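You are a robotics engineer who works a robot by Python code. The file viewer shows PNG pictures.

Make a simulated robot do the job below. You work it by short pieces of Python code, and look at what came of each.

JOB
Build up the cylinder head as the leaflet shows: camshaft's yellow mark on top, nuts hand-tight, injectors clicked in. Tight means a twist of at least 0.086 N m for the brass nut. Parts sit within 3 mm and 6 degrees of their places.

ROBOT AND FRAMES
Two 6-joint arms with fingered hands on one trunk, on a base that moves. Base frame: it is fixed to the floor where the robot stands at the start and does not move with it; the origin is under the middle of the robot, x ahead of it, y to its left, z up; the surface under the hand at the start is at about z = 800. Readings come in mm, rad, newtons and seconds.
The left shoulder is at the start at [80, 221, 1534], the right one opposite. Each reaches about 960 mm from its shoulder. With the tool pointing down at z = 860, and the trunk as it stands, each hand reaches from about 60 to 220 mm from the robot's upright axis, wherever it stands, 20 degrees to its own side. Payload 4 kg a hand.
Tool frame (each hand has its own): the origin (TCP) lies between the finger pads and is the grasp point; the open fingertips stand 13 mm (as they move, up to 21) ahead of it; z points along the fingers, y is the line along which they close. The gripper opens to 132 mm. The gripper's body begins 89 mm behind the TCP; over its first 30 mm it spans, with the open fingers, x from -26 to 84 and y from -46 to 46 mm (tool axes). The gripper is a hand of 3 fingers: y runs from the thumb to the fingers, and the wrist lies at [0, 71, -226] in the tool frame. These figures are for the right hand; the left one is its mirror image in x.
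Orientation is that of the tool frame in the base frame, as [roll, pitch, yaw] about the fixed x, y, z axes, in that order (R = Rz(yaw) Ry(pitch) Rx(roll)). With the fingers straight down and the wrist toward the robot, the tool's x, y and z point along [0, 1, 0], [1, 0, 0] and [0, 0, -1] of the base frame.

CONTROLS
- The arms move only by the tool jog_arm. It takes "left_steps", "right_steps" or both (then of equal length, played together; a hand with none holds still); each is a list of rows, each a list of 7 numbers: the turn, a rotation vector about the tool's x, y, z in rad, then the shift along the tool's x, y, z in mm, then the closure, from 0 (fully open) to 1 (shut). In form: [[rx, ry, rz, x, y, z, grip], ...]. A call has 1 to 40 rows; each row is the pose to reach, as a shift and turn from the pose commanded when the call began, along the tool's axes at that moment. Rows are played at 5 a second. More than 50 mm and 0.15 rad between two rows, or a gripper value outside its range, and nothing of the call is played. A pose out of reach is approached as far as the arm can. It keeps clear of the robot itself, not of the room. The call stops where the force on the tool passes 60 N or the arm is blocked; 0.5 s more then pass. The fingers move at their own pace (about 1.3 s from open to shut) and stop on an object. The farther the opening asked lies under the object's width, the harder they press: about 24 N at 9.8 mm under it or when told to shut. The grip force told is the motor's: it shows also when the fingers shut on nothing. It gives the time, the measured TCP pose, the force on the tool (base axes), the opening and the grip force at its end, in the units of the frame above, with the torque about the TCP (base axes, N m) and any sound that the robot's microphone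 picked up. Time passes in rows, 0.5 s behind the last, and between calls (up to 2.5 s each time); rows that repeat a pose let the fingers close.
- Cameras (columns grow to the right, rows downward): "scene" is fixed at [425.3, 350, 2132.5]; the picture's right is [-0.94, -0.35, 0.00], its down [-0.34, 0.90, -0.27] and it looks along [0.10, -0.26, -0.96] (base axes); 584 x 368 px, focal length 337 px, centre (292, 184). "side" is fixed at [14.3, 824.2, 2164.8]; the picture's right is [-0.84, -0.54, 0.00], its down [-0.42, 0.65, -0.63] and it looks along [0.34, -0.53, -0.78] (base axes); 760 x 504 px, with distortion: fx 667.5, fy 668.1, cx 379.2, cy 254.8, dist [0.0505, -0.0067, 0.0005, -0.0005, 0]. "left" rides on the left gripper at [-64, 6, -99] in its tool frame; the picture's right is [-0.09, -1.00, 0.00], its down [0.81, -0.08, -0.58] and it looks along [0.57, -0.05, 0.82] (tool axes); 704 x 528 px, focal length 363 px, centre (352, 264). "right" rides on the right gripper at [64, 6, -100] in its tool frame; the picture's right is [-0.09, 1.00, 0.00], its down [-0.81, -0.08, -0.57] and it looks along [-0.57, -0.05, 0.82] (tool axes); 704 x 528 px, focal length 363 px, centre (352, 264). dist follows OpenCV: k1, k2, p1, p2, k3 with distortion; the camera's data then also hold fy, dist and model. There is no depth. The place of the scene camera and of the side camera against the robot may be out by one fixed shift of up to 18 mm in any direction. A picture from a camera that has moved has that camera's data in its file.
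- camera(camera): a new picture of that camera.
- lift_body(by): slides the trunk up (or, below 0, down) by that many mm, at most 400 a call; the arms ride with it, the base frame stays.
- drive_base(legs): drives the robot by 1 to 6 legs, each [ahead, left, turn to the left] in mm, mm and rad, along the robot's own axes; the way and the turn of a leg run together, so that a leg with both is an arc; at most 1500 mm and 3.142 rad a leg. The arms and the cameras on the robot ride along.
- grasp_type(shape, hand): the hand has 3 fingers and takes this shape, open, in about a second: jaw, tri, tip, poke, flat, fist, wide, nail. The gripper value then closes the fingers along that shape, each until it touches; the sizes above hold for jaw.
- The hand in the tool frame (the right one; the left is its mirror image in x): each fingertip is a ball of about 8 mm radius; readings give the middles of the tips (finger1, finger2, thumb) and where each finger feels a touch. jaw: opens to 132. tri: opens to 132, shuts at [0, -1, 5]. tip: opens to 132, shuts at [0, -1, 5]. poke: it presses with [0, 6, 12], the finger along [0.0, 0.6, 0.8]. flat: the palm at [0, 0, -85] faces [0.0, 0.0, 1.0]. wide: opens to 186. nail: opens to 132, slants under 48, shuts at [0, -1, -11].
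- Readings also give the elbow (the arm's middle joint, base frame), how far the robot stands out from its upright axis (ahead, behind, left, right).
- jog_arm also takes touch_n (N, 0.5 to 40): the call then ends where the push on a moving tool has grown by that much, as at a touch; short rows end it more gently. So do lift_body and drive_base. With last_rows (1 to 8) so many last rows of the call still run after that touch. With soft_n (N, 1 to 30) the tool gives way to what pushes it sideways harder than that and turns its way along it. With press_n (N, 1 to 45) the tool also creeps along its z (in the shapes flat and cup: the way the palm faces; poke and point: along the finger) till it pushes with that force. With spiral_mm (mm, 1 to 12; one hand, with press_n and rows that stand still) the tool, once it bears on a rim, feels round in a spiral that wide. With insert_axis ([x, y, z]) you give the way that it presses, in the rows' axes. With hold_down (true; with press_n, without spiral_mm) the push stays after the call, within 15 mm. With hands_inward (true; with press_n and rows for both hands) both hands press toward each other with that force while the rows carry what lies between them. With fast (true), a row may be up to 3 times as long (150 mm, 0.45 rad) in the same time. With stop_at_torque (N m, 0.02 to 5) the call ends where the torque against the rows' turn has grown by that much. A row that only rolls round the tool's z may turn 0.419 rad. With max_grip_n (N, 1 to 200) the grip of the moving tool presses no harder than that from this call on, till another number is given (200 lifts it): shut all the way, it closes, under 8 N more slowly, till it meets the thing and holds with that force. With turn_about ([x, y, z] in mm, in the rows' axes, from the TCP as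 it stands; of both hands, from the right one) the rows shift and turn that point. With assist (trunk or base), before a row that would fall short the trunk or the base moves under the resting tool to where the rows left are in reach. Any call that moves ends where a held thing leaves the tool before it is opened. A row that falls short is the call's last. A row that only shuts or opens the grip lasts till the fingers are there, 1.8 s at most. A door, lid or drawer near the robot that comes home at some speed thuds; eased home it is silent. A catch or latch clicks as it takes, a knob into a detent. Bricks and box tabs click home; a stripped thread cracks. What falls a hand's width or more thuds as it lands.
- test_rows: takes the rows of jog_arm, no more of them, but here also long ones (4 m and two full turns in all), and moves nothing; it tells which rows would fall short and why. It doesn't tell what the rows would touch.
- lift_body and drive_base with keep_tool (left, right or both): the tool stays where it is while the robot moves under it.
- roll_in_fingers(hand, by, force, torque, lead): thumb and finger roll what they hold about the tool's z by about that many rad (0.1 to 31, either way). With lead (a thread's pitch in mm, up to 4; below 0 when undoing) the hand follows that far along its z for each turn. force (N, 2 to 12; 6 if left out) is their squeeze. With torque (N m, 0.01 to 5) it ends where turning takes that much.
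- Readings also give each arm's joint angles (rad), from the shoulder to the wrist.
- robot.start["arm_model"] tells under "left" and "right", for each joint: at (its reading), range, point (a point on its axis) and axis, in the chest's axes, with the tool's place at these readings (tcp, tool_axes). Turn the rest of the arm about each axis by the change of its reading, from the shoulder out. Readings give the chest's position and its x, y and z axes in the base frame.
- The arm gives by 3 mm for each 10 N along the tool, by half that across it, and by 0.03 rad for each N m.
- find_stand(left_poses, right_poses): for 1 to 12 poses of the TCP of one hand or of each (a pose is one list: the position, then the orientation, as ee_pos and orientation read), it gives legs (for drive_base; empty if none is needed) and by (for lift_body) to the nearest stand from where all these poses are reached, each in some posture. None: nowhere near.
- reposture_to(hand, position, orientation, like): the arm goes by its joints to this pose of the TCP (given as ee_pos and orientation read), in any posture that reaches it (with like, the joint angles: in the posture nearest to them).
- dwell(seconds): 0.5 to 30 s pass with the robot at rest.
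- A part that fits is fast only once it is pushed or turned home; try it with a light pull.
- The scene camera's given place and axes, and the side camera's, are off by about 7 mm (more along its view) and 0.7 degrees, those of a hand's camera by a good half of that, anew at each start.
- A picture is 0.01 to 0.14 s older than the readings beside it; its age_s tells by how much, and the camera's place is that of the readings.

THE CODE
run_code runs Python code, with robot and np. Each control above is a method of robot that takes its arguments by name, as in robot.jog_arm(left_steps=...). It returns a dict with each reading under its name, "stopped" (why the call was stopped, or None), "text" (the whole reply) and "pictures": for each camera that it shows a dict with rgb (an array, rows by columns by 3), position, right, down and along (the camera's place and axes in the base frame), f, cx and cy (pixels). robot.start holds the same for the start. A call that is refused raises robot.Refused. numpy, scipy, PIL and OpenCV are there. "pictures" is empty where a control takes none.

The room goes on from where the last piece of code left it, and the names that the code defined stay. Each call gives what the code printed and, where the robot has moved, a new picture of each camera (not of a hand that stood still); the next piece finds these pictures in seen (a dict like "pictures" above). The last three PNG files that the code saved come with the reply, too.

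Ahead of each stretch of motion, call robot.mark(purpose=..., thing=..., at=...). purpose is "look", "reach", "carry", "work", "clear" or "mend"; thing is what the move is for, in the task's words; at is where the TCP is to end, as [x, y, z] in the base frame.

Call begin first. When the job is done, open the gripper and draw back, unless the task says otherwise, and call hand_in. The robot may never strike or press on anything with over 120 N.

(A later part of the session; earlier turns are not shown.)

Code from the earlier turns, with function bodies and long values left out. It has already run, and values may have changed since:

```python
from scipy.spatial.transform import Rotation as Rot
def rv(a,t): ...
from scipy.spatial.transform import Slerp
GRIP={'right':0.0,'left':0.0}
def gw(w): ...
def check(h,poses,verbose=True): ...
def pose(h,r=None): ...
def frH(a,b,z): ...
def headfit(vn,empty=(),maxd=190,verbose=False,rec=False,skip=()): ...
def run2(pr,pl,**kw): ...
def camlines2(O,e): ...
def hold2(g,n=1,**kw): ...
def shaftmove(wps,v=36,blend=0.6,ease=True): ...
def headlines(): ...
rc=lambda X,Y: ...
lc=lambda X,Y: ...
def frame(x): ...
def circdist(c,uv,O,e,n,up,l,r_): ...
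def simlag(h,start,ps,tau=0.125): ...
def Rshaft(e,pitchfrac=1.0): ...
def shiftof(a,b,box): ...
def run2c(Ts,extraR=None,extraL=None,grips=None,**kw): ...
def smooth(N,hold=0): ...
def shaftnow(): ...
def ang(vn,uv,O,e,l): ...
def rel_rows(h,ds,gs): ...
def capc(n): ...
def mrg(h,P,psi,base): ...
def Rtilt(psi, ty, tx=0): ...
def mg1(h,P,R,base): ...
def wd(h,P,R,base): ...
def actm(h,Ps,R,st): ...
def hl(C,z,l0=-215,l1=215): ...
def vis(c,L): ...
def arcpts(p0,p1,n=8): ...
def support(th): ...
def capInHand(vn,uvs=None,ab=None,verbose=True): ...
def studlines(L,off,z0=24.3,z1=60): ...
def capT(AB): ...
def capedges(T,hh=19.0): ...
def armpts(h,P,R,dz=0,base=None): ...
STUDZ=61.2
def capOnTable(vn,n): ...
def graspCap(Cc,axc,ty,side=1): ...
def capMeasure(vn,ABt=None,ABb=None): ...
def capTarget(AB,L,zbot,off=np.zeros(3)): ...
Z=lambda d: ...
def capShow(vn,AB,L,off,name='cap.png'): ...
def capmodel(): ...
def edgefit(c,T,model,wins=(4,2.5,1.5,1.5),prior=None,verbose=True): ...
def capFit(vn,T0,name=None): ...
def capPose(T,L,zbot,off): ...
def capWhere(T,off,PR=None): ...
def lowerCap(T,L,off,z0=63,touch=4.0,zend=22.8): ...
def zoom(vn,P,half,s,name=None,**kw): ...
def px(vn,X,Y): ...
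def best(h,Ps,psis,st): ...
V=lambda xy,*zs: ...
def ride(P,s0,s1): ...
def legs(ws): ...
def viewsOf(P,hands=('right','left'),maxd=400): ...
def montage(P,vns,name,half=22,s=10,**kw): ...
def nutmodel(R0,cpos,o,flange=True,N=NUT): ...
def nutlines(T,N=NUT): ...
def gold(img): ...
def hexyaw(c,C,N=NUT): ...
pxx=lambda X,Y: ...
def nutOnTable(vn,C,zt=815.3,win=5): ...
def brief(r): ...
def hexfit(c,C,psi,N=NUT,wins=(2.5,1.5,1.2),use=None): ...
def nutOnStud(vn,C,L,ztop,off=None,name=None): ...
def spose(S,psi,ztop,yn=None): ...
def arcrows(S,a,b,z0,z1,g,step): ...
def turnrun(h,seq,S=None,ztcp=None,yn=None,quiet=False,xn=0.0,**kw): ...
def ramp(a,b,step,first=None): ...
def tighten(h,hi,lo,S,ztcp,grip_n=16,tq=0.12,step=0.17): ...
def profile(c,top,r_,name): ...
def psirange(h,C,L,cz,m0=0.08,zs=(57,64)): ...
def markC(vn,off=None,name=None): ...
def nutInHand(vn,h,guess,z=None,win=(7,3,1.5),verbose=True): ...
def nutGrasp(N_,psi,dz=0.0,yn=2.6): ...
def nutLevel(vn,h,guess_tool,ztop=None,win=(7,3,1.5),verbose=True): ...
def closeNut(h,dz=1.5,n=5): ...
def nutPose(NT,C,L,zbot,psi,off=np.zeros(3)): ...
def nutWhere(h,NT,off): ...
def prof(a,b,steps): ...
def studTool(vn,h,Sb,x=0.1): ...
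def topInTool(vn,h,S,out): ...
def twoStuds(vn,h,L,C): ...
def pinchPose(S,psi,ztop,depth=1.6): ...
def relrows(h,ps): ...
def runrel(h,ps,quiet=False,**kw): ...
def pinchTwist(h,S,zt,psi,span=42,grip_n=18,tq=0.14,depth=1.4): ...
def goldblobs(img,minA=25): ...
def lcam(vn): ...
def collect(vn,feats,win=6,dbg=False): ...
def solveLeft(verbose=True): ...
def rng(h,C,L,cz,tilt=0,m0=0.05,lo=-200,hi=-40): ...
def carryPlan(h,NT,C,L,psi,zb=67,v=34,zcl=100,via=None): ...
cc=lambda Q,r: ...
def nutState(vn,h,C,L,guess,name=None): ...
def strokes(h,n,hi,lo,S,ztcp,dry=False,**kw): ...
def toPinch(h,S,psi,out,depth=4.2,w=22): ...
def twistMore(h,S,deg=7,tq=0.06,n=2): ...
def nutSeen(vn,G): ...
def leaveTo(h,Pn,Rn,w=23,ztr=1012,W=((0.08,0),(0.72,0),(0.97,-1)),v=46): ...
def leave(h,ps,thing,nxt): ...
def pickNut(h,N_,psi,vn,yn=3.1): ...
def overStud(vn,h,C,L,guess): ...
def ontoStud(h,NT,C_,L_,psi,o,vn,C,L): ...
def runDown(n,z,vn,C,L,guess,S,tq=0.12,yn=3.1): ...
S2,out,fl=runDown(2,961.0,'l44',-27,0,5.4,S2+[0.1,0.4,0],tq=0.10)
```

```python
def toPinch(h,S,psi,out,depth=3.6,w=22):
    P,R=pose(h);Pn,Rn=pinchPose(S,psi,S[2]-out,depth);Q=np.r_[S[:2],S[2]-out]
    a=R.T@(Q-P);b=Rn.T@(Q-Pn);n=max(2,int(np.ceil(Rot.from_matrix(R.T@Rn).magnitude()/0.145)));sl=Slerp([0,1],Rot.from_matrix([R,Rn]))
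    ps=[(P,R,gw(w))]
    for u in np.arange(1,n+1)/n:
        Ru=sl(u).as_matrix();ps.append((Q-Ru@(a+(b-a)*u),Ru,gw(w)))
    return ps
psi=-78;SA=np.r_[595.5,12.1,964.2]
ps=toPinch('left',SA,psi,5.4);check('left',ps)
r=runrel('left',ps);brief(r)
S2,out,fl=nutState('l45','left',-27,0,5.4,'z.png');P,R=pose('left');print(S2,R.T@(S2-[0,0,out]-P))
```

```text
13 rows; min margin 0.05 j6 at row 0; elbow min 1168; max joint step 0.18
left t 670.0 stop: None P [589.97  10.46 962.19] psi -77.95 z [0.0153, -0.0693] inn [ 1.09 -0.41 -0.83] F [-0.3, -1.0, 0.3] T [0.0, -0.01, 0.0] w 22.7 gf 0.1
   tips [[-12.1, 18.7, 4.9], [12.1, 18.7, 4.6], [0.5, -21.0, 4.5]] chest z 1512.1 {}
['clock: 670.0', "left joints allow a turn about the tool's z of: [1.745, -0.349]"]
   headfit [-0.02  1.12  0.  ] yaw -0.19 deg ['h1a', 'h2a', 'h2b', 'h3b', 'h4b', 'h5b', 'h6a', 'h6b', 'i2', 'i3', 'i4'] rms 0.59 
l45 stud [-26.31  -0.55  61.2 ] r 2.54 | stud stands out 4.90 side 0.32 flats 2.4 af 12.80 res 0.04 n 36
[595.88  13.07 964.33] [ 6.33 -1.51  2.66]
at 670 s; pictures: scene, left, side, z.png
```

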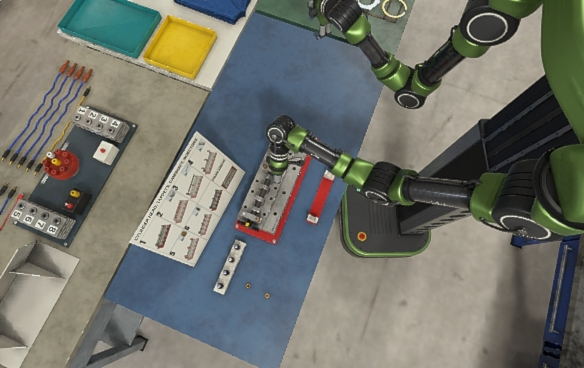

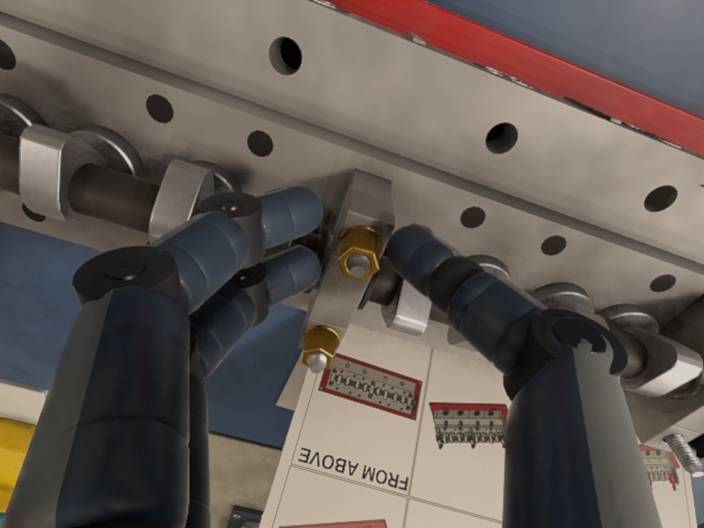

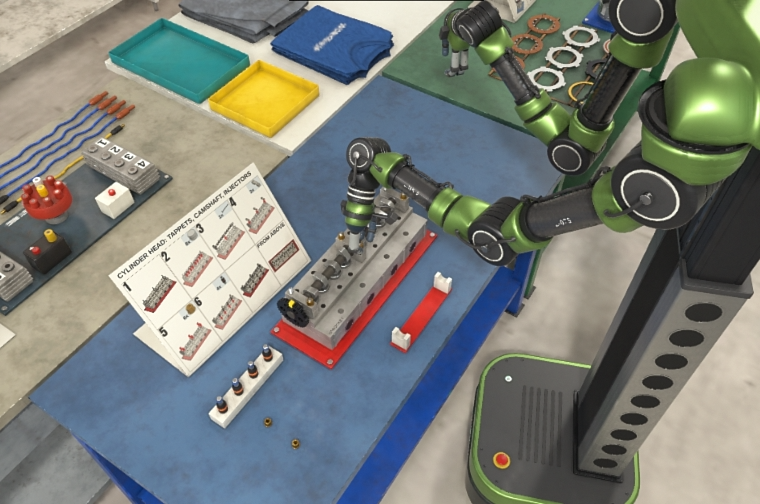

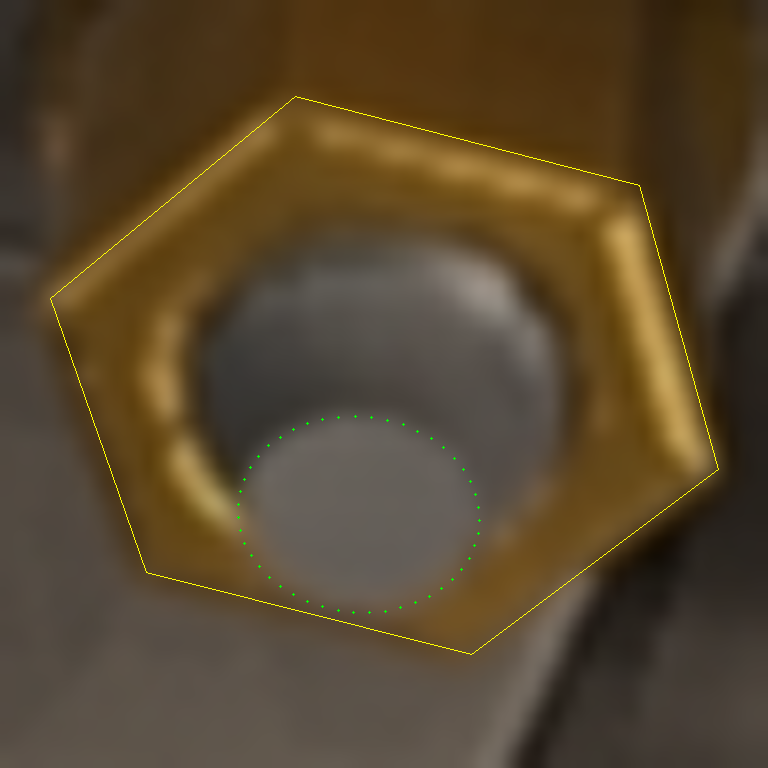

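```python
def pinchTwist(h,S,zt,psi,span=42,grip_n=18,tq=0.15,depth=1.4,step=4.0):
    P,R=pinchPose(S,psi,zt,depth);r0=runrel(h,[(P,R,GRIP[h]),(P,R,1.0)],max_grip_n=grip_n)
    P1,R1=pose(h);ps=[];n=int(np.ceil(span/step))
    for a in np.arange(1,n+1)*span/n:
        Zr=rv([0,0,1],-np.radians(a));Q=np.r_[S[:2],P1[2]];ps.append((Q+Zr@(P1-Q),Zr@R1,1.0))
    r=runrel(h,ps,stop_at_torque=tq);return r
r=pinchTwist('left',S2+[-0.1,-0.2,0],S2[2]-5.1,-82,span=92,step=5.0);brief(r)
S3,out,fl=nutState('l46','left',-27,0,5.3,'z.png')
```

```text
left t 671.5 stop: None P [590.02  11.97 960.52] psi -81.95 z [0.0102, -0.07] inn [ 0.57  0.94 -0.44] F [0.0, 2.5, 0.0] T [0.02, 0.0, 0.01] w 5.9 gf 18.6
   tips [[-11.6, 0.9, 1.0], [11.7, 10.9, 5.1], [0.0, -11.3, 2.7]] chest z 1512.1 {'left_touch': [None, [9.6, 6.1, 5.5], [2.7, -4.6, 3.0]]}
left t 676.2 stop: None P [595.41  18.65 960.62] psi -174.00 z [-0.0709, -0.0082] inn [ 1.3  -0.04  0.4 ] F [2.9, -1.4, -0.5] T [0.02, -0.05, 0.05] w 4.3 gf 18.2
   tips [[-12.0, -3.3, 0.5], [11.3, 9.7, 4.7], [0.0, -11.3, 2.7]] chest z 1512.1 {'left_touch': [None, [9.1, 6.2, 4.9], [2.0, -6.1, 4.0]]}
['clock: 676.2', "left joints allow a turn about the tool's z of: [0.0, -2.443]"]
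   headfit [ 0.51  0.48 -0.06] yaw 0.08 deg ['h1a', 'h1b', 'h2a', 'h2b', 'h4a', 'h4b', 'i1', 'i3'] rms 0.29 
l46 stud [-27.1   -0.61  61.2 ] r 2.47 | stud stands out 4.35 side 0.74 flats 41.8 af 13.00 res 0.05 n 15
at 676 s; pictures: scene, left, side, z.png
```

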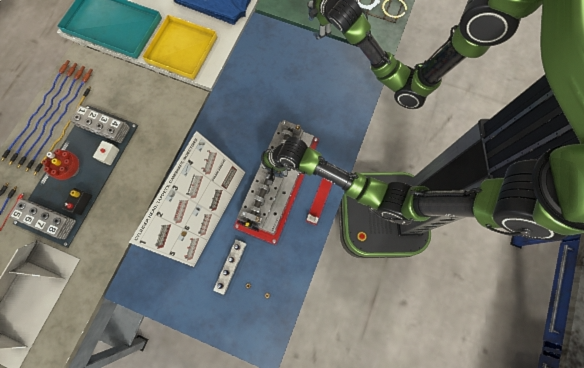

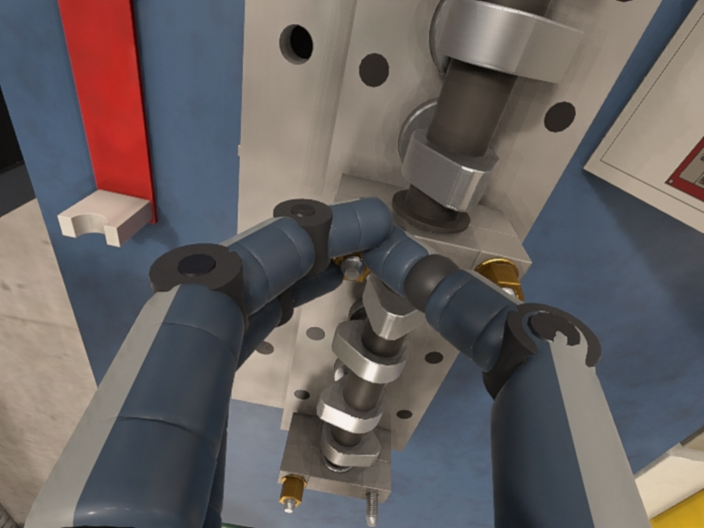

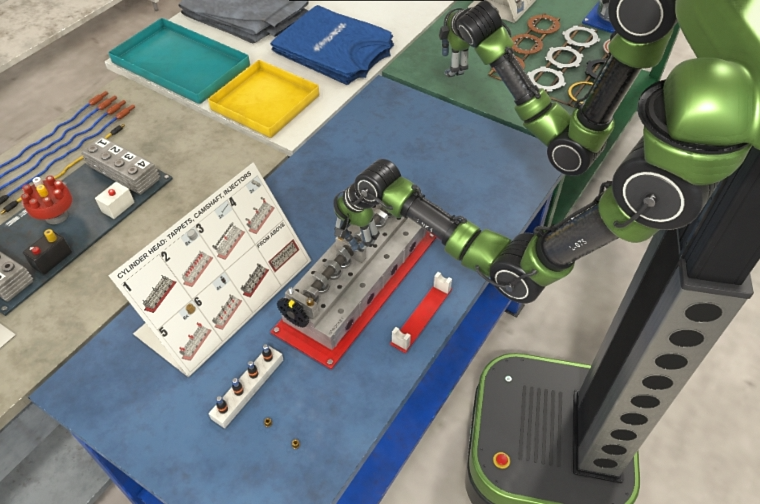

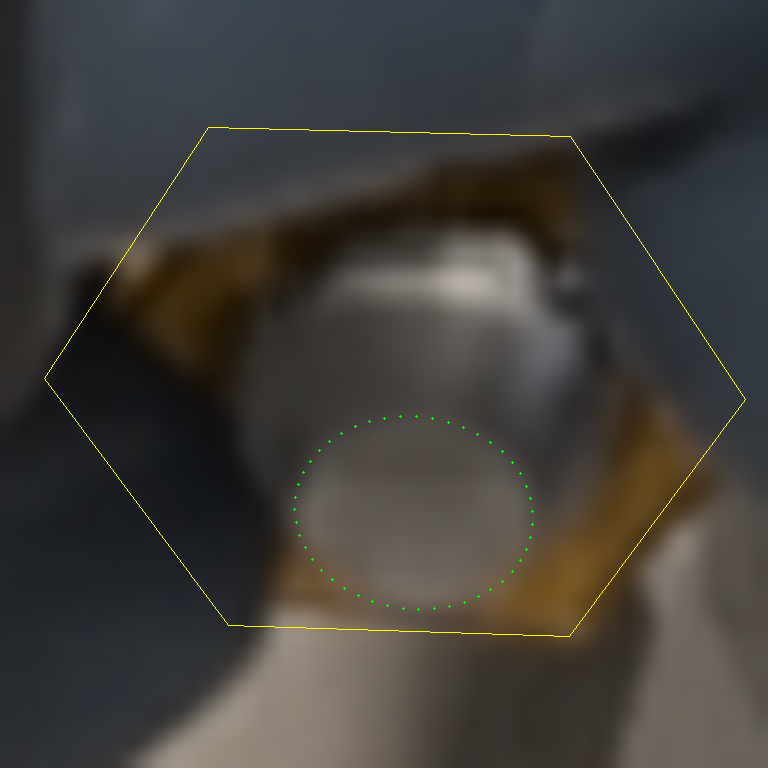

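```python
psi=-112;SA=np.r_[595.9,12.7,964.3]
ps=toPinch('left',SA,psi,5.3,depth=2.8)
r=runrel('left',ps);brief(r)
S2,out,fl=nutState('l47','left',-27,0,5.3,'z.png');P,R=pose('left');print(S2,R.T@(S2-[0,0,out]-P))
```

```text
left t 679.4 stop: None P [590.05  14.86 961.77] psi -111.99 z [-0.0259, -0.0653] inn [-0.69  0.77 -0.1 ] F [-0.2, 0.2, 0.6] T [-0.01, 0.02, 0.02] w 21.2 gf 0.1
   tips [[-11.6, 19.1, 4.5], [12.2, 17.7, 5.9], [-0.5, -19.9, 4.2]] chest z 1512.1 {}
['clock: 679.4', "left joints allow a turn about the tool's z of: [1.047, -1.047]"]
   headfit [ 0.22  0.67 -0.18] yaw -0.13 deg ['h1b', 'h2b', 'h3a', 'h4b', 'h5a', 'h5b', 'i1', 'i2', 'i3'] rms 0.31 
l47 stud [-26.52  -0.53  61.2 ] r 2.47 | stud stands out 5.31 side 0.09 flats 34.9 af 12.89 res 0.07 n 40
[595.91  12.65 964.14] [ 6.26 -0.35  2.93]
at 679 s; pictures: scene, left, side, z.png
```

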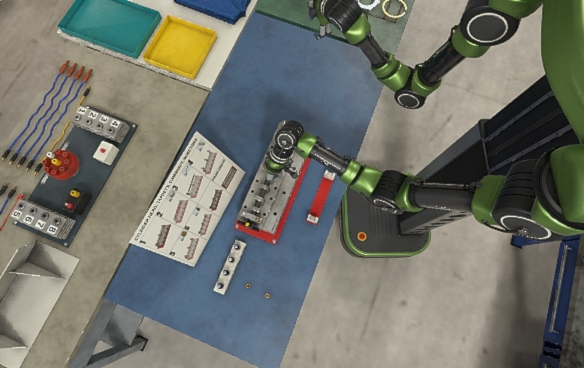

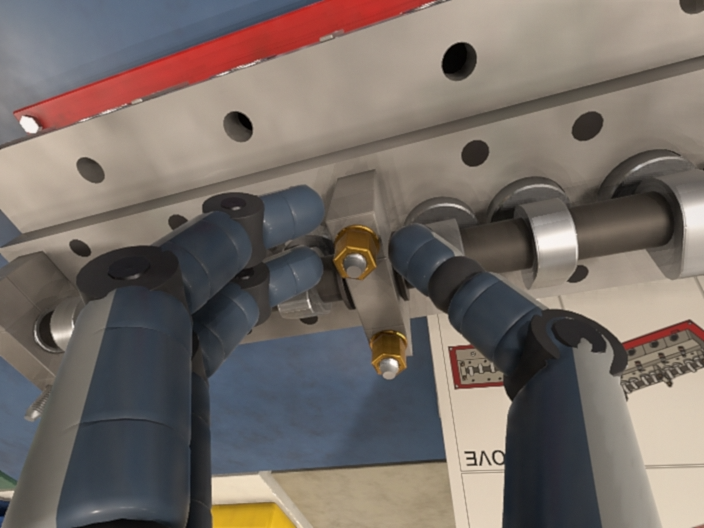

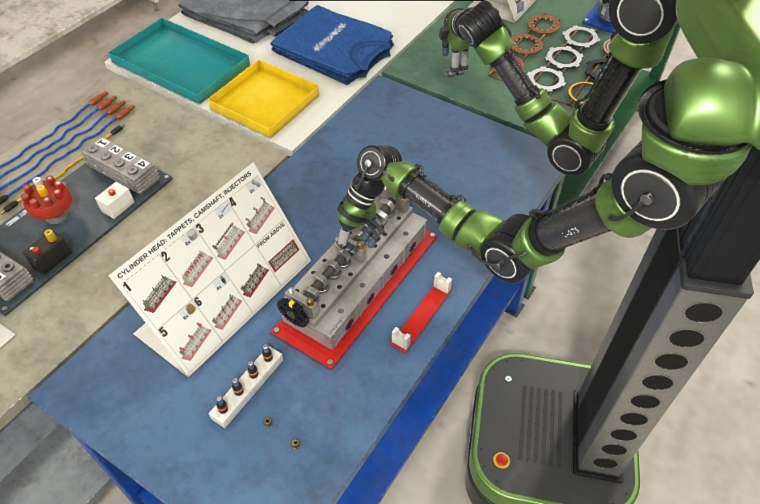

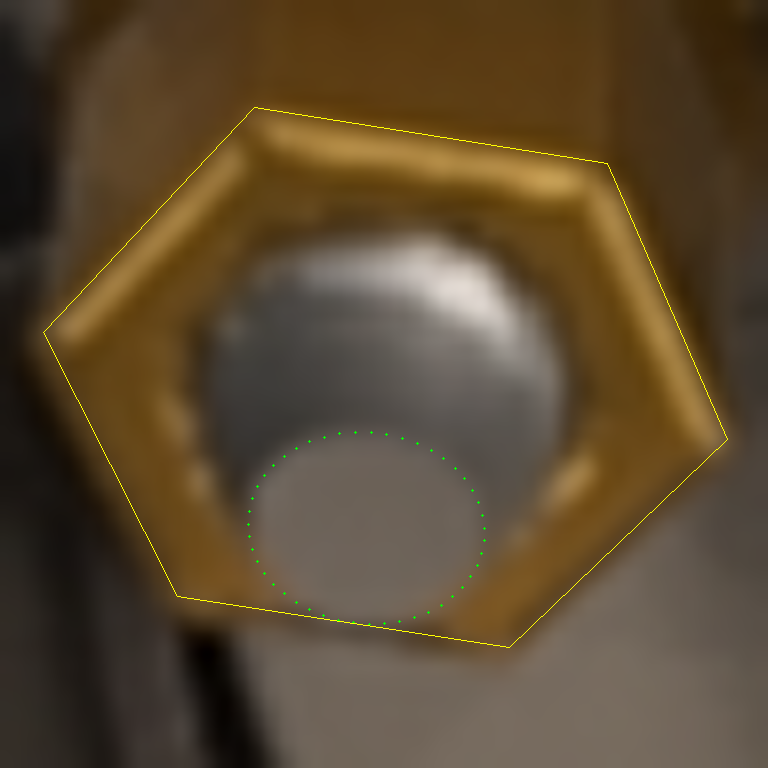

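```python
r=pinchTwist('left',S2,S2[2]-5.4,-112,span=60,step=4.0,tq=0.155);brief(r)
S3,out,fl=nutState('l48','left',-27,0,5.3,'z.png')
```

```text
left t 680.7 stop: None P [590.44  14.85 960.21] psi -112.00 z [-0.0258, -0.0653] inn [0.82 0.92 0.27] F [0.7, 1.8, 1.0] T [0.0, -0.04, 0.03] w 2.9 gf 13.2
   tips [[-11.2, 4.3, 3.8], [12.2, 10.6, 6.3], [0.1, -12.5, 4.1]] chest z 1512.1 {'left_touch': [None, [9.3, 6.5, 4.9], [3.2, -5.6, 5.1]]}
left t 684.4 stop: None P [595.38  18.55 960.2 ] psi -171.93 z [-0.0695, -0.0095] inn [ 1.21  0.26 -0.06] F [2.5, 2.7, -0.6] T [-0.02, 0.0, 0.04] w 3.5 gf 17.8
   tips [[-11.8, -2.2, 0.6], [12.1, 11.2, 4.4], [-0.1, -9.7, 3.4]] chest z 1512.1 {'left_touch': [None, [8.3, 7.1, 5.4], [2.0, -4.6, 4.5]]}
['clock: 684.4', "left joints allow a turn about the tool's z of: [0.0, -2.443]"]
   headfit [-0.09 -0.26  0.02] yaw -0.27 deg ['h1a', 'h1b', 'h2a', 'h2b', 'h4a', 'h4b', 'i1', 'i3'] rms 0.26 
l48 stud [-27.07  -0.24  61.2 ] r 2.52 | stud stands out 5.45 side 0.43 flats 37.6 af 12.91 res 0.09 n 21
at 684 s; pictures: scene, left, side, z.png
```

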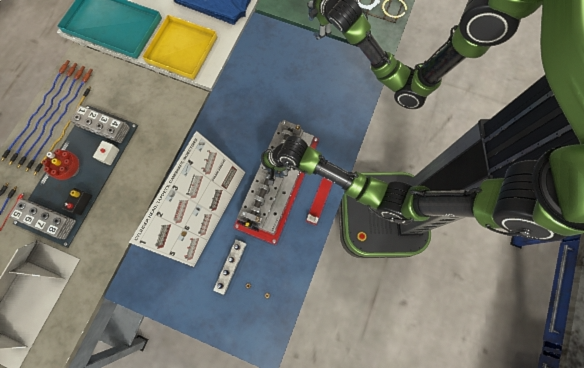

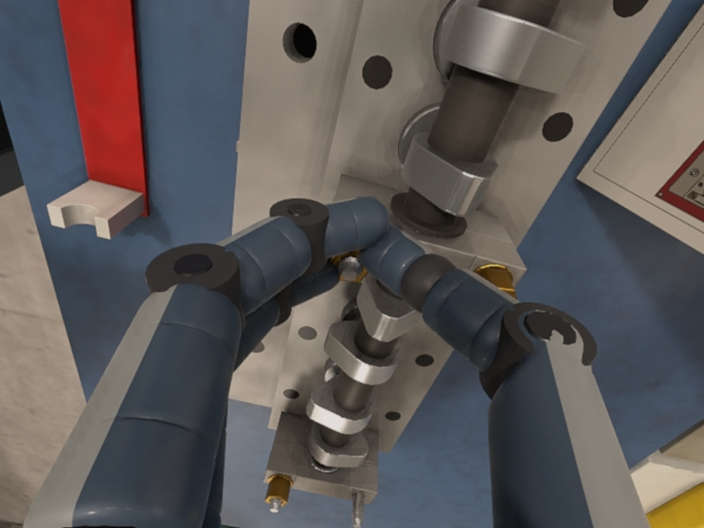

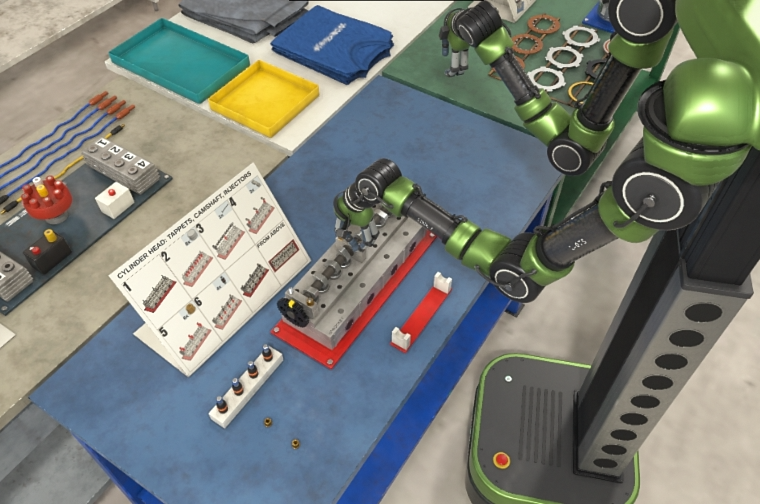

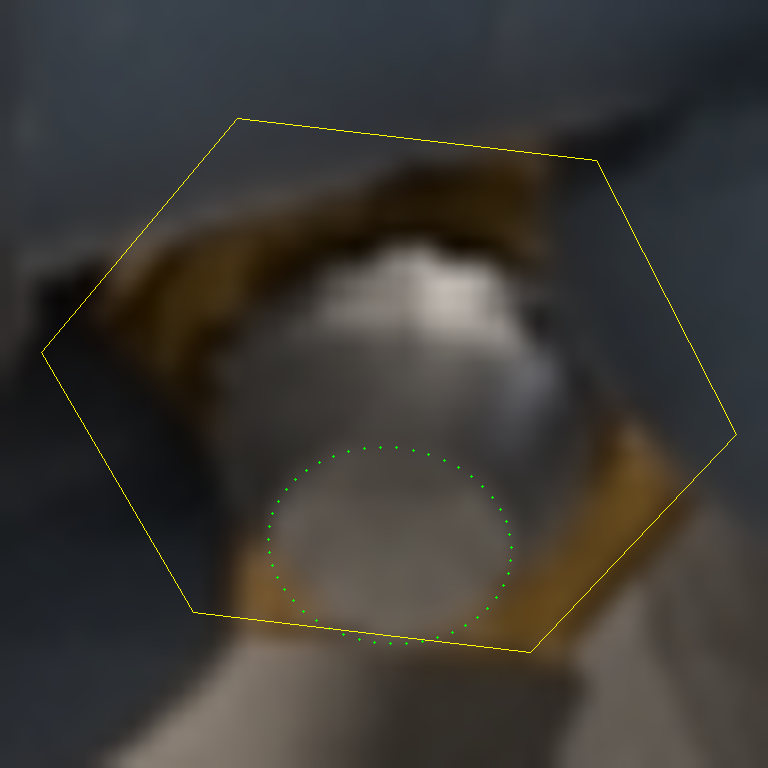

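```python
psi=-110;SA=np.r_[595.7,12.5,964.3]
ps=toPinch('left',SA,psi,5.5,depth=2.6)
r=runrel('left',ps);brief(r)
S2,out,fl=nutState('l49','left',-27,0,5.5,'z.png');P,R=pose('left');print(S2,R.T@(S2-[0,0,out]-P))
psi=(fl-27+110+30)%60-30-110;print(psi)
r=pinchTwist('left',S2,S2[2]-5.5,psi,span=176+psi,step=4.0,tq=0.155);brief(r)
S3,out,fl=nutState('l50','left',-27,0,5.5,'z2.png')
```

```text
left t 687.6 stop: None P [589.59  13.95 961.47] psi -110.05 z [-0.0245, -0.0657] inn [-1.49 -1.29  0.27] F [-0.3, -0.6, 0.3] T [0.0, 0.0, -0.03] w 20.3 gf 0.1
   tips [[-11.8, 19.0, 5.1], [12.1, 19.1, 6.4], [0.1, -19.9, 5.0]] chest z 1512.1 {}
['clock: 687.6', "left joints allow a turn about the tool's z of: [1.047, -0.873]"]
   headfit [ 1.3   0.87 -0.43] yaw 0.04 deg ['h1b', 'h2b', 'h3a', 'h4b', 'h5a', 'h5b', 'i1', 'i2', 'i3'] rms 0.27 
l49 stud [-26.76  -0.38  61.2 ] r 2.43 | stud stands out 5.24 side 0.06 flats 38.2 af 13.11 res 0.08 n 39
[596.76  13.   963.9 ] [ 7.07 -1.76  2.69]
-108.77676700213254
left t 689.0 stop: None P [591.12  14.71 959.84] psi -108.73 z [-0.0235, -0.0658] inn [0.56 0.24 0.16] F [1.1, 1.3, 0.1] T [0.01, -0.02, 0.01] w 2.8 gf 9.3
   tips [[-12.0, 1.8, 1.8], [11.7, 11.1, 6.1], [0.3, -12.0, 3.9]] chest z 1513.0 {'left_touch': [None, [9.6, 5.6, 4.7], [2.5, -4.4, 4.3]]}
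left t 690.9 stop: stopped in row 7 (left hand): the torque grew by the amount asked; the commanded pose is now the measured one P [592.04  16.99 960.04] psi -129.10 z [-0.0466, -0.0565] inn [-0.11  1.16 -0.61] F [2.1, 2.0, -0.1] T [-0.01, 0.02, 0.04] w 1.8 gf 17.6
   tips [[-12.0, -1.7, 1.1], [11.5, 11.0, 7.8], [0.3, -12.0, 3.9]] chest z 1513.0 {'left_touch': [None, [7.9, 7.9, 9.9], [2.6, -7.4, 7.7]], 'stopped in row 7 (left hand)': 'the torque grew by the amount asked; the commanded pose is now the measured one'}
['clock: 690.9', "left joints allow a turn about the tool's z of: [0.698, -1.396]", 'stopped in row 7 (left hand): the torque grew by the amount asked; the commanded pose is now the measured one']
   headfit [0.25 0.16 0.18] yaw 0.05 deg ['h1b', 'h2a', 'h3a', 'h4a', 'h4b', 'h5a', 'h5b', 'i1', 'i2', 'i3'] rms 0.25 
l50 stud [-26.57  -0.35  61.2 ] r 2.52 | stud stands out 5.26 side 0.07 flats 23.7 af 12.93 res 0.06 n 20
at 691 s; pictures: scene, left, side, z.png, z2.png
```

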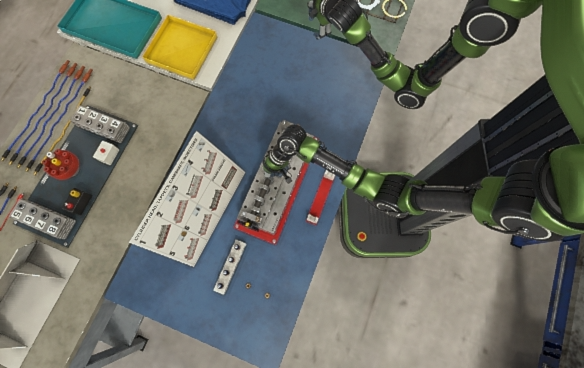

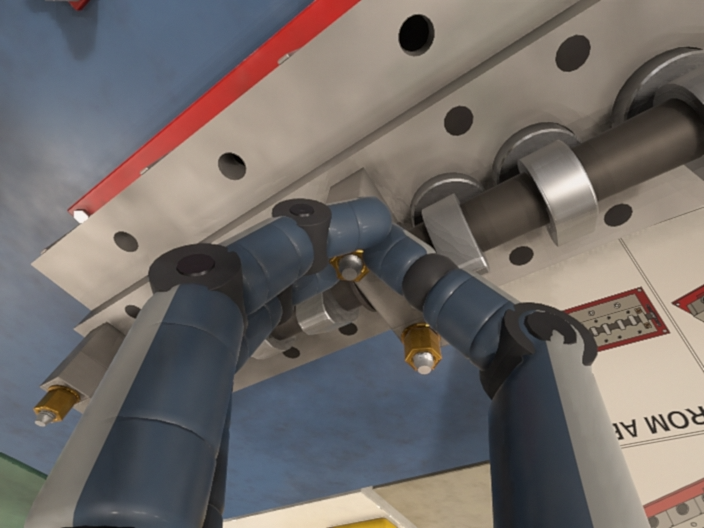

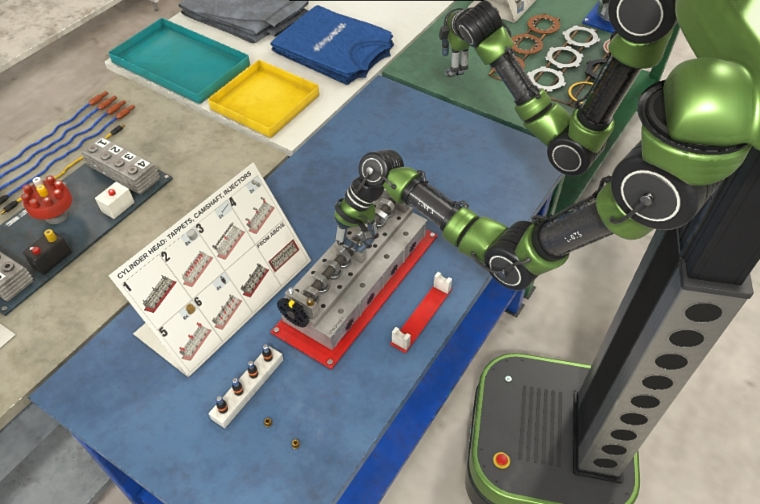

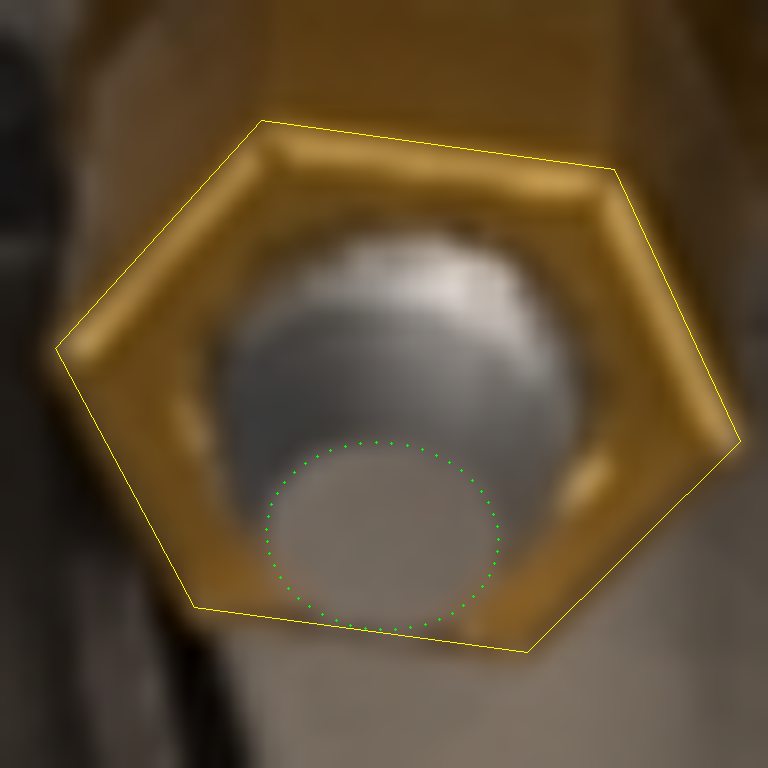

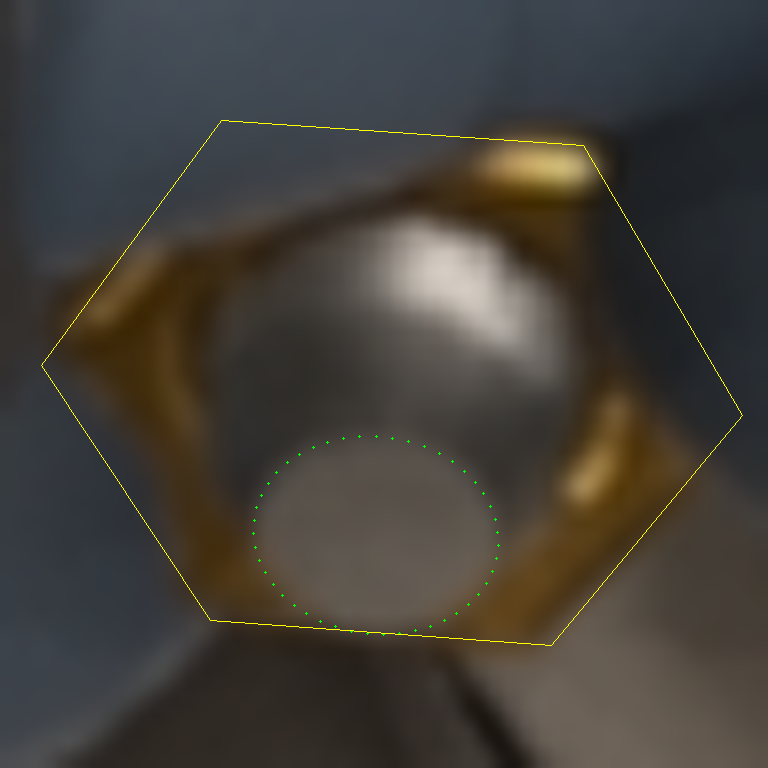

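```python
r=twistMore('left',S3,24,0.12,n=8);brief(r)
S3,out,fl=nutState('l51','left',-27,0,5.5,'z2.png')
```

```text
left t 691.8 stop: stopped in row 3 (left hand): the torque grew by the amount asked; the commanded pose is now the measured one P [592.71  17.59 959.72] psi -130.68 z [-0.0494, -0.0545] inn [0.5  0.45 0.12] F [1.2, 1.2, 0.3] T [-0.03, 0.0, 0.03] w 1.7 gf 17.9
   tips [[-12.0, -1.7, 1.1], [11.4, 10.8, 6.6], [0.8, -10.6, 4.2]] chest z 1511.9 {'left_touch': [None, [8.1, 8.9, 10.5], [2.8, -7.3, 8.7]], 'stopped in row 3 (left hand)': 'the torque grew by the amount asked; the commanded pose is now the measured one'}
['clock: 691.8', "left joints allow a turn about the tool's z of: [0.698, -1.396]", 'stopped in row 3 (left hand): the torque grew by the amount asked; the commanded pose is now the measured one']
   headfit [ 0.5   0.3  -0.14] yaw 0.00 deg ['h2a', 'h3a', 'h4a', 'h4b', 'h5a', 'h5b', 'i1', 'i2', 'i3'] rms 0.24 
l51 stud [-26.84  -0.49  61.2 ] r 2.53 | stud stands out 5.24 side 0.40 flats 15.9 af 13.30 res 0.06 n 20
at 692 s; pictures: scene, side, z2.png
```

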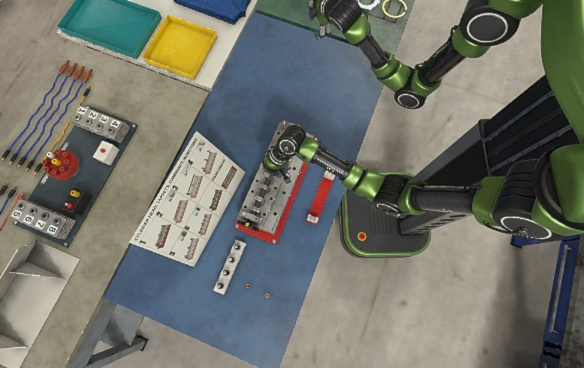

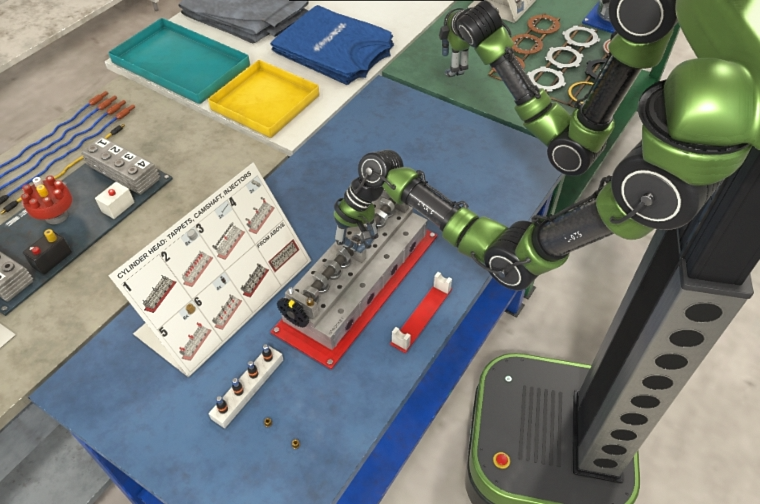

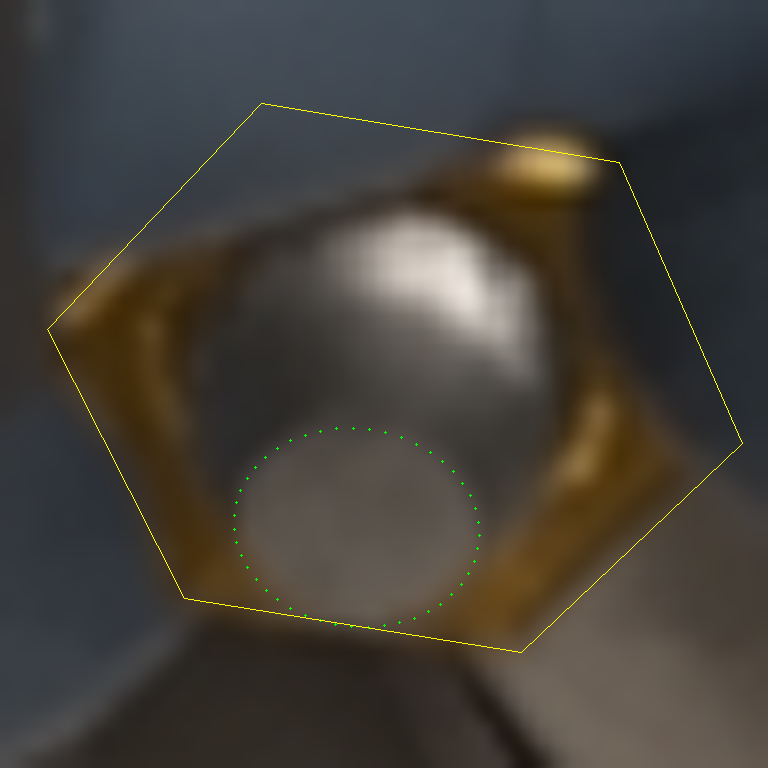

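```python
robot.mark(purpose='work',thing='brass nut',at=[float(x) for x in pose('left')[0]])
psi=-124;SA=np.r_[596.0,12.6,964.2]
ps=toPinch('left',SA,psi,5.4,depth=2.6)
r=runrel('left',ps);brief(r)
S2,out,fl=nutState('l52','left',-27,0,5.4,'z.png');P,R=pose('left');print(S2,R.T@(S2-[0,0,out]-P))
```

```text
left t 693.7 stop: None P [590.82  15.82 961.38] psi -124.07 z [-0.038, -0.0577] inn [-0.17  0.44 -0.09] F [-1.2, 0.0, -0.3] T [0.01, 0.0, 0.01] w 22.5 gf 0.0
   tips [[-12.3, 19.1, 4.6], [11.7, 18.6, 5.4], [0.2, -19.8, 4.7]] chest z 1511.9 {}
['clock: 693.7', "left joints allow a turn about the tool's z of: [0.873, -1.222]"]
   headfit [ 0.53  0.45 -0.36] yaw 0.25 deg ['h2a', 'h3a', 'h4a', 'h4b', 'h5a', 'h5b', 'i1', 'i2', 'i3'] rms 0.31 
l52 stud [-26.33  -0.22  61.2 ] r 2.51 | stud stands out 5.38 side 0.00 flats 16.9 af 13.31 res 0.03 n 35
[596.41  12.73 963.97] [ 6.37 -0.77  2.74]
at 694 s; pictures: scene, left, side, z.png
```

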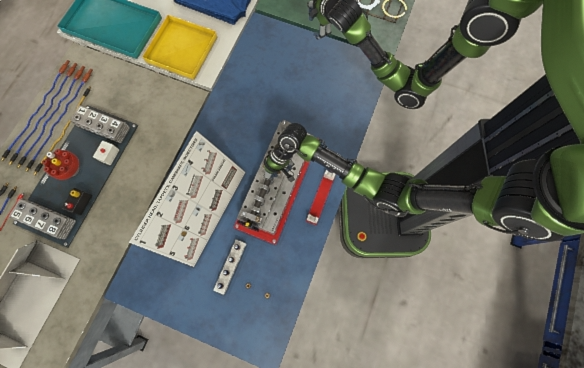

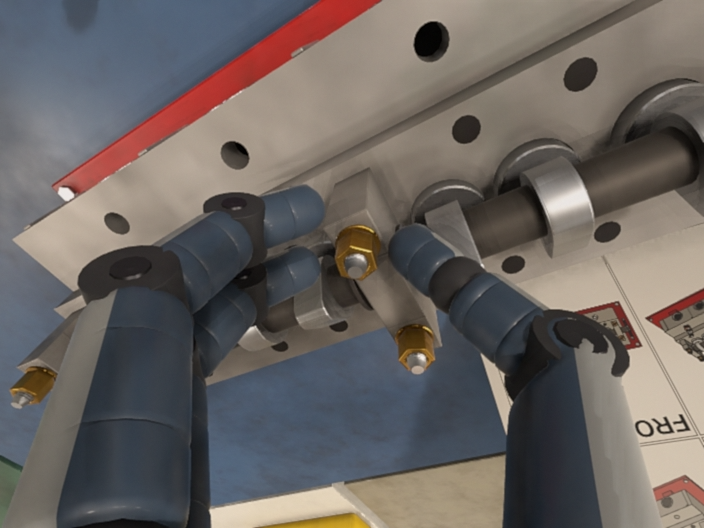

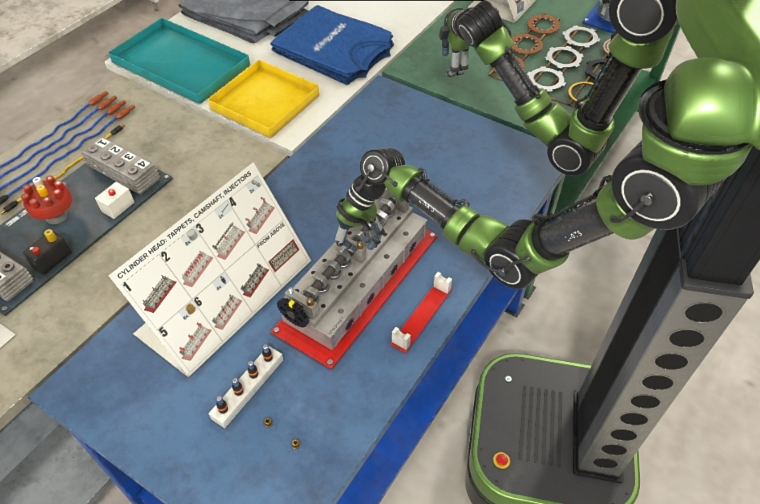

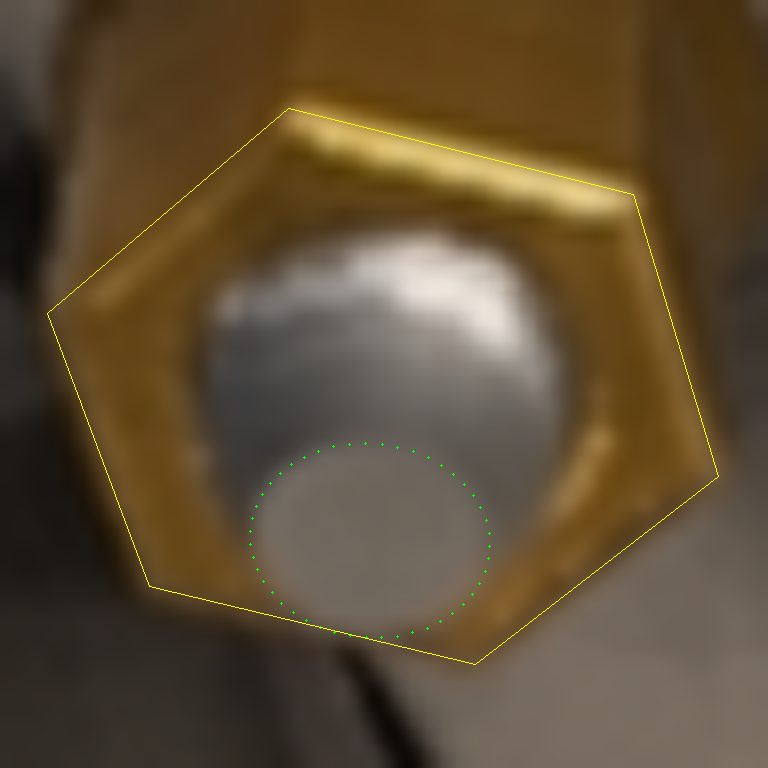

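```python
r=pinchTwist('left',S2,S2[2]-5.4,-129,span=47,step=4.0,tq=0.155,depth=2.3);brief(r)
S3,out,fl=nutState('l53','left',-27,0,5.5,'z2.png')
```

```text
left t 695.3 stop: None P [591.67  16.48 960.59] psi -129.02 z [-0.0439, -0.0538] inn [ 0.45  0.83 -1.11] F [0.8, 3.1, -0.1] T [0.03, 0.0, 0.0] w 4.7 gf 18.0
   tips [[-11.3, -0.4, 1.1], [12.1, 11.2, 4.4], [-0.5, -9.9, 3.1]] chest z 1511.9 {'left_touch': [None, [8.6, 7.3, 4.7], [1.6, -4.7, 2.2]]}
left t 698.3 stop: None P [596.03  18.61 960.56] psi -175.94 z [-0.0699, -0.005] inn [ 0.42 -0.57 -0.13] F [2.2, 1.0, -0.3] T [-0.03, 0.01, 0.02] w 3.6 gf 18.7
   tips [[-12.2, -2.1, 1.1], [12.4, 10.8, 7.2], [-0.5, -9.9, 3.1]] chest z 1511.9 {'left_touch': [None, [9.4, 6.6, 4.8], [2.0, -5.7, 3.5]]}
['clock: 698.3', "left joints allow a turn about the tool's z of: [0.0, -2.443]"]
   headfit [ 0.16  0.3  -0.27] yaw -0.24 deg ['h1a', 'h1b', 'h2a', 'h2b', 'h4a', 'h4b', 'i1', 'i3'] rms 0.29 
l53 stud [-27.26  -0.81  61.2 ] r 2.73 | stud stands out 4.78 side 0.69 flats 2.4 af 12.64 res 0.07 n 19
at 698 s; pictures: scene, left, side, z2.png
```

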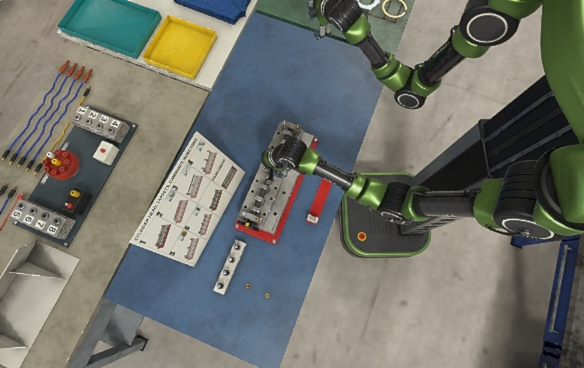

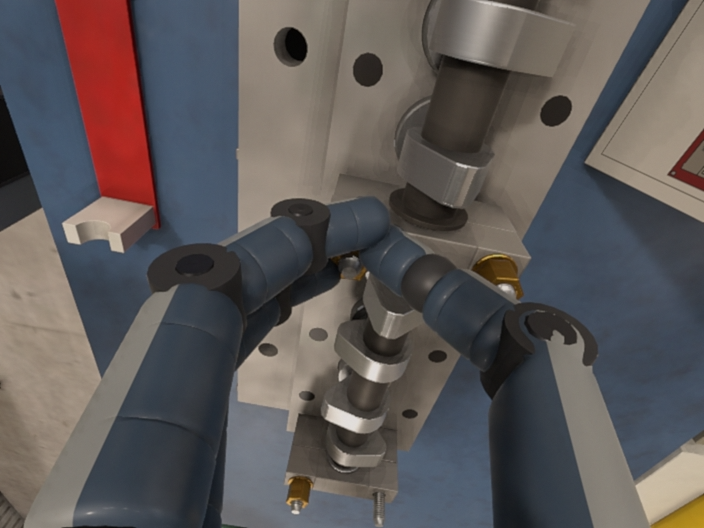

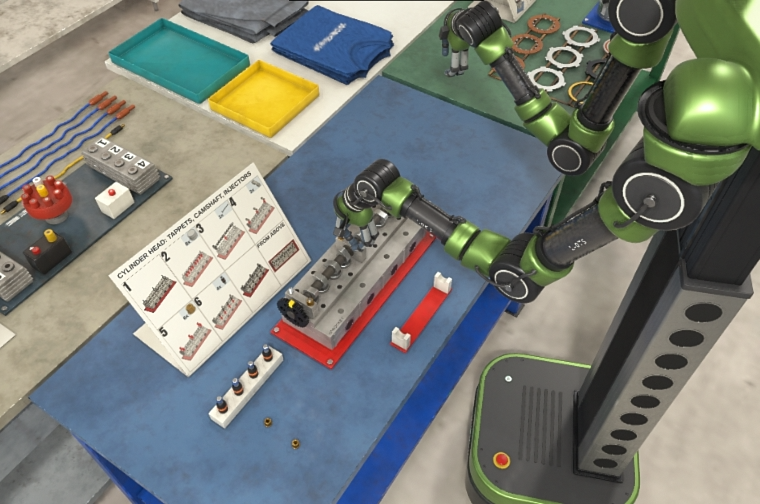

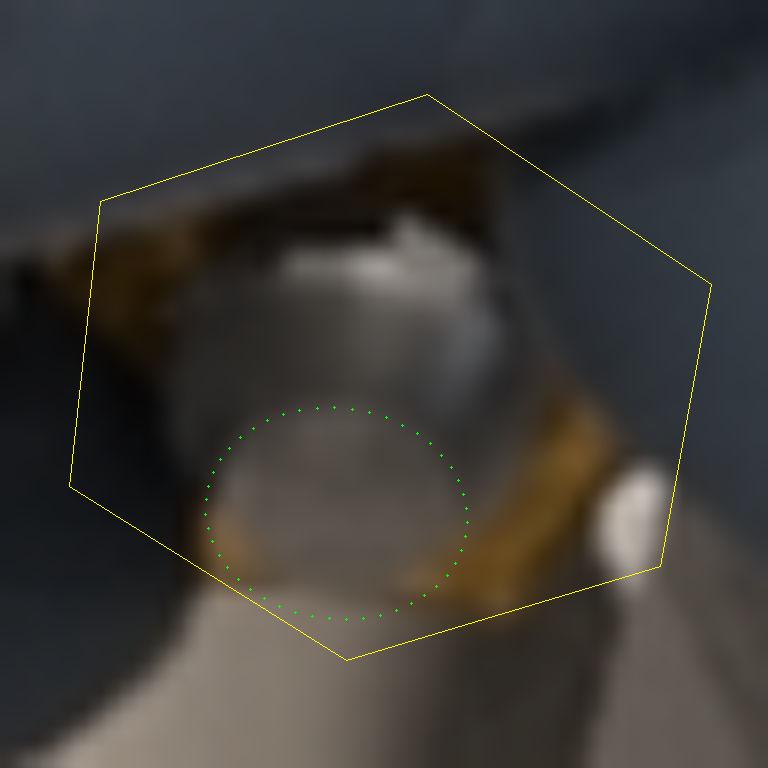

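```python
for vn in('l45','l47','l49','l52'):
    o=headfit(vn,maxd=260)
    nutOnStud(vn,-27,0,STUDZ-5.3,o);nutOnStud(vn,27,0,STUDZ-5.5,o)
o=headfit('l32',maxd=260);nutOnStud('l32',-27,-192,STUDZ-5.3,o)
a=zoom('l52',frH(-27,0,48),32,14,'a.png');b=zoom('l32',frH(-27,-192,48),32,14,'b.png')
```

```text
headfit [-0.02  1.12  0.  ] yaw -0.19 deg ['h1a', 'h2a', 'h2b', 'h3b', 'h4b', 'h5b', 'h6a', 'h6b', 'i2', 'i3', 'i4'] rms 0.59 
l45 stud [-26.31  -0.55  61.2 ] r 2.54 | stud stands out 4.89 side 0.33 flats 2.4 af 12.80 res 0.04 n 36
l45 stud [28.68 -0.47 61.2 ] r 3.44 | stud stands out 6.69 side 0.16 flats 37.1 af 12.52 res 0.02 n 24
   headfit [ 0.22  0.67 -0.18] yaw -0.13 deg ['h1b', 'h2b', 'h3a', 'h4b', 'h5a', 'h5b', 'i1', 'i2', 'i3'] rms 0.31 
l47 stud [-26.52  -0.53  61.2 ] r 2.47 | stud stands out 5.31 side 0.09 flats 34.9 af 12.89 res 0.07 n 40
l47 stud [27.65 -0.54 61.2 ] r 2.53 | stud stands out 5.60 side 0.24 flats 37.7 af 13.14 res 0.10 n 35
   headfit [ 1.3   0.87 -0.43] yaw 0.04 deg ['h1b', 'h2b', 'h3a', 'h4b', 'h5a', 'h5b', 'i1', 'i2', 'i3'] rms 0.27 
l49 stud [-26.76  -0.38  61.2 ] r 2.43 | stud stands out 5.27 side 0.07 flats 38.3 af 13.05 res 0.08 n 39
l49 stud [27.6  -0.25 61.2 ] r 2.59 | stud stands out 5.52 side 0.15 flats 37.7 af 13.37 res 0.06 n 35
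   headfit [ 0.53  0.45 -0.36] yaw 0.25 deg ['h2a', 'h3a', 'h4a', 'h4b', 'h5a', 'h5b', 'i1', 'i2', 'i3'] rms 0.31 
l52 stud [-26.33  -0.22  61.2 ] r 2.51 | stud stands out 5.38 side 0.00 flats 17.1 af 13.29 res 0.03 n 35
l52 stud [27.59  0.2  61.2 ] r 2.52 | stud stands out 5.73 side 0.04 flats 37.1 af 12.76 res 0.08 n 35
   headfit [ 0.68 -0.91  0.84] yaw 0.22 deg ['h1a', 'h1b', 'h2a', 'i1'] rms 0.49 
l32 stud [ -27.05 -192.09   61.2 ] r 2.50 | stud stands out 5.29 side 0.03 flats 2.0 af 12.97 res 0.04 n 36
at 698 s; pictures: a.png, b.png
```

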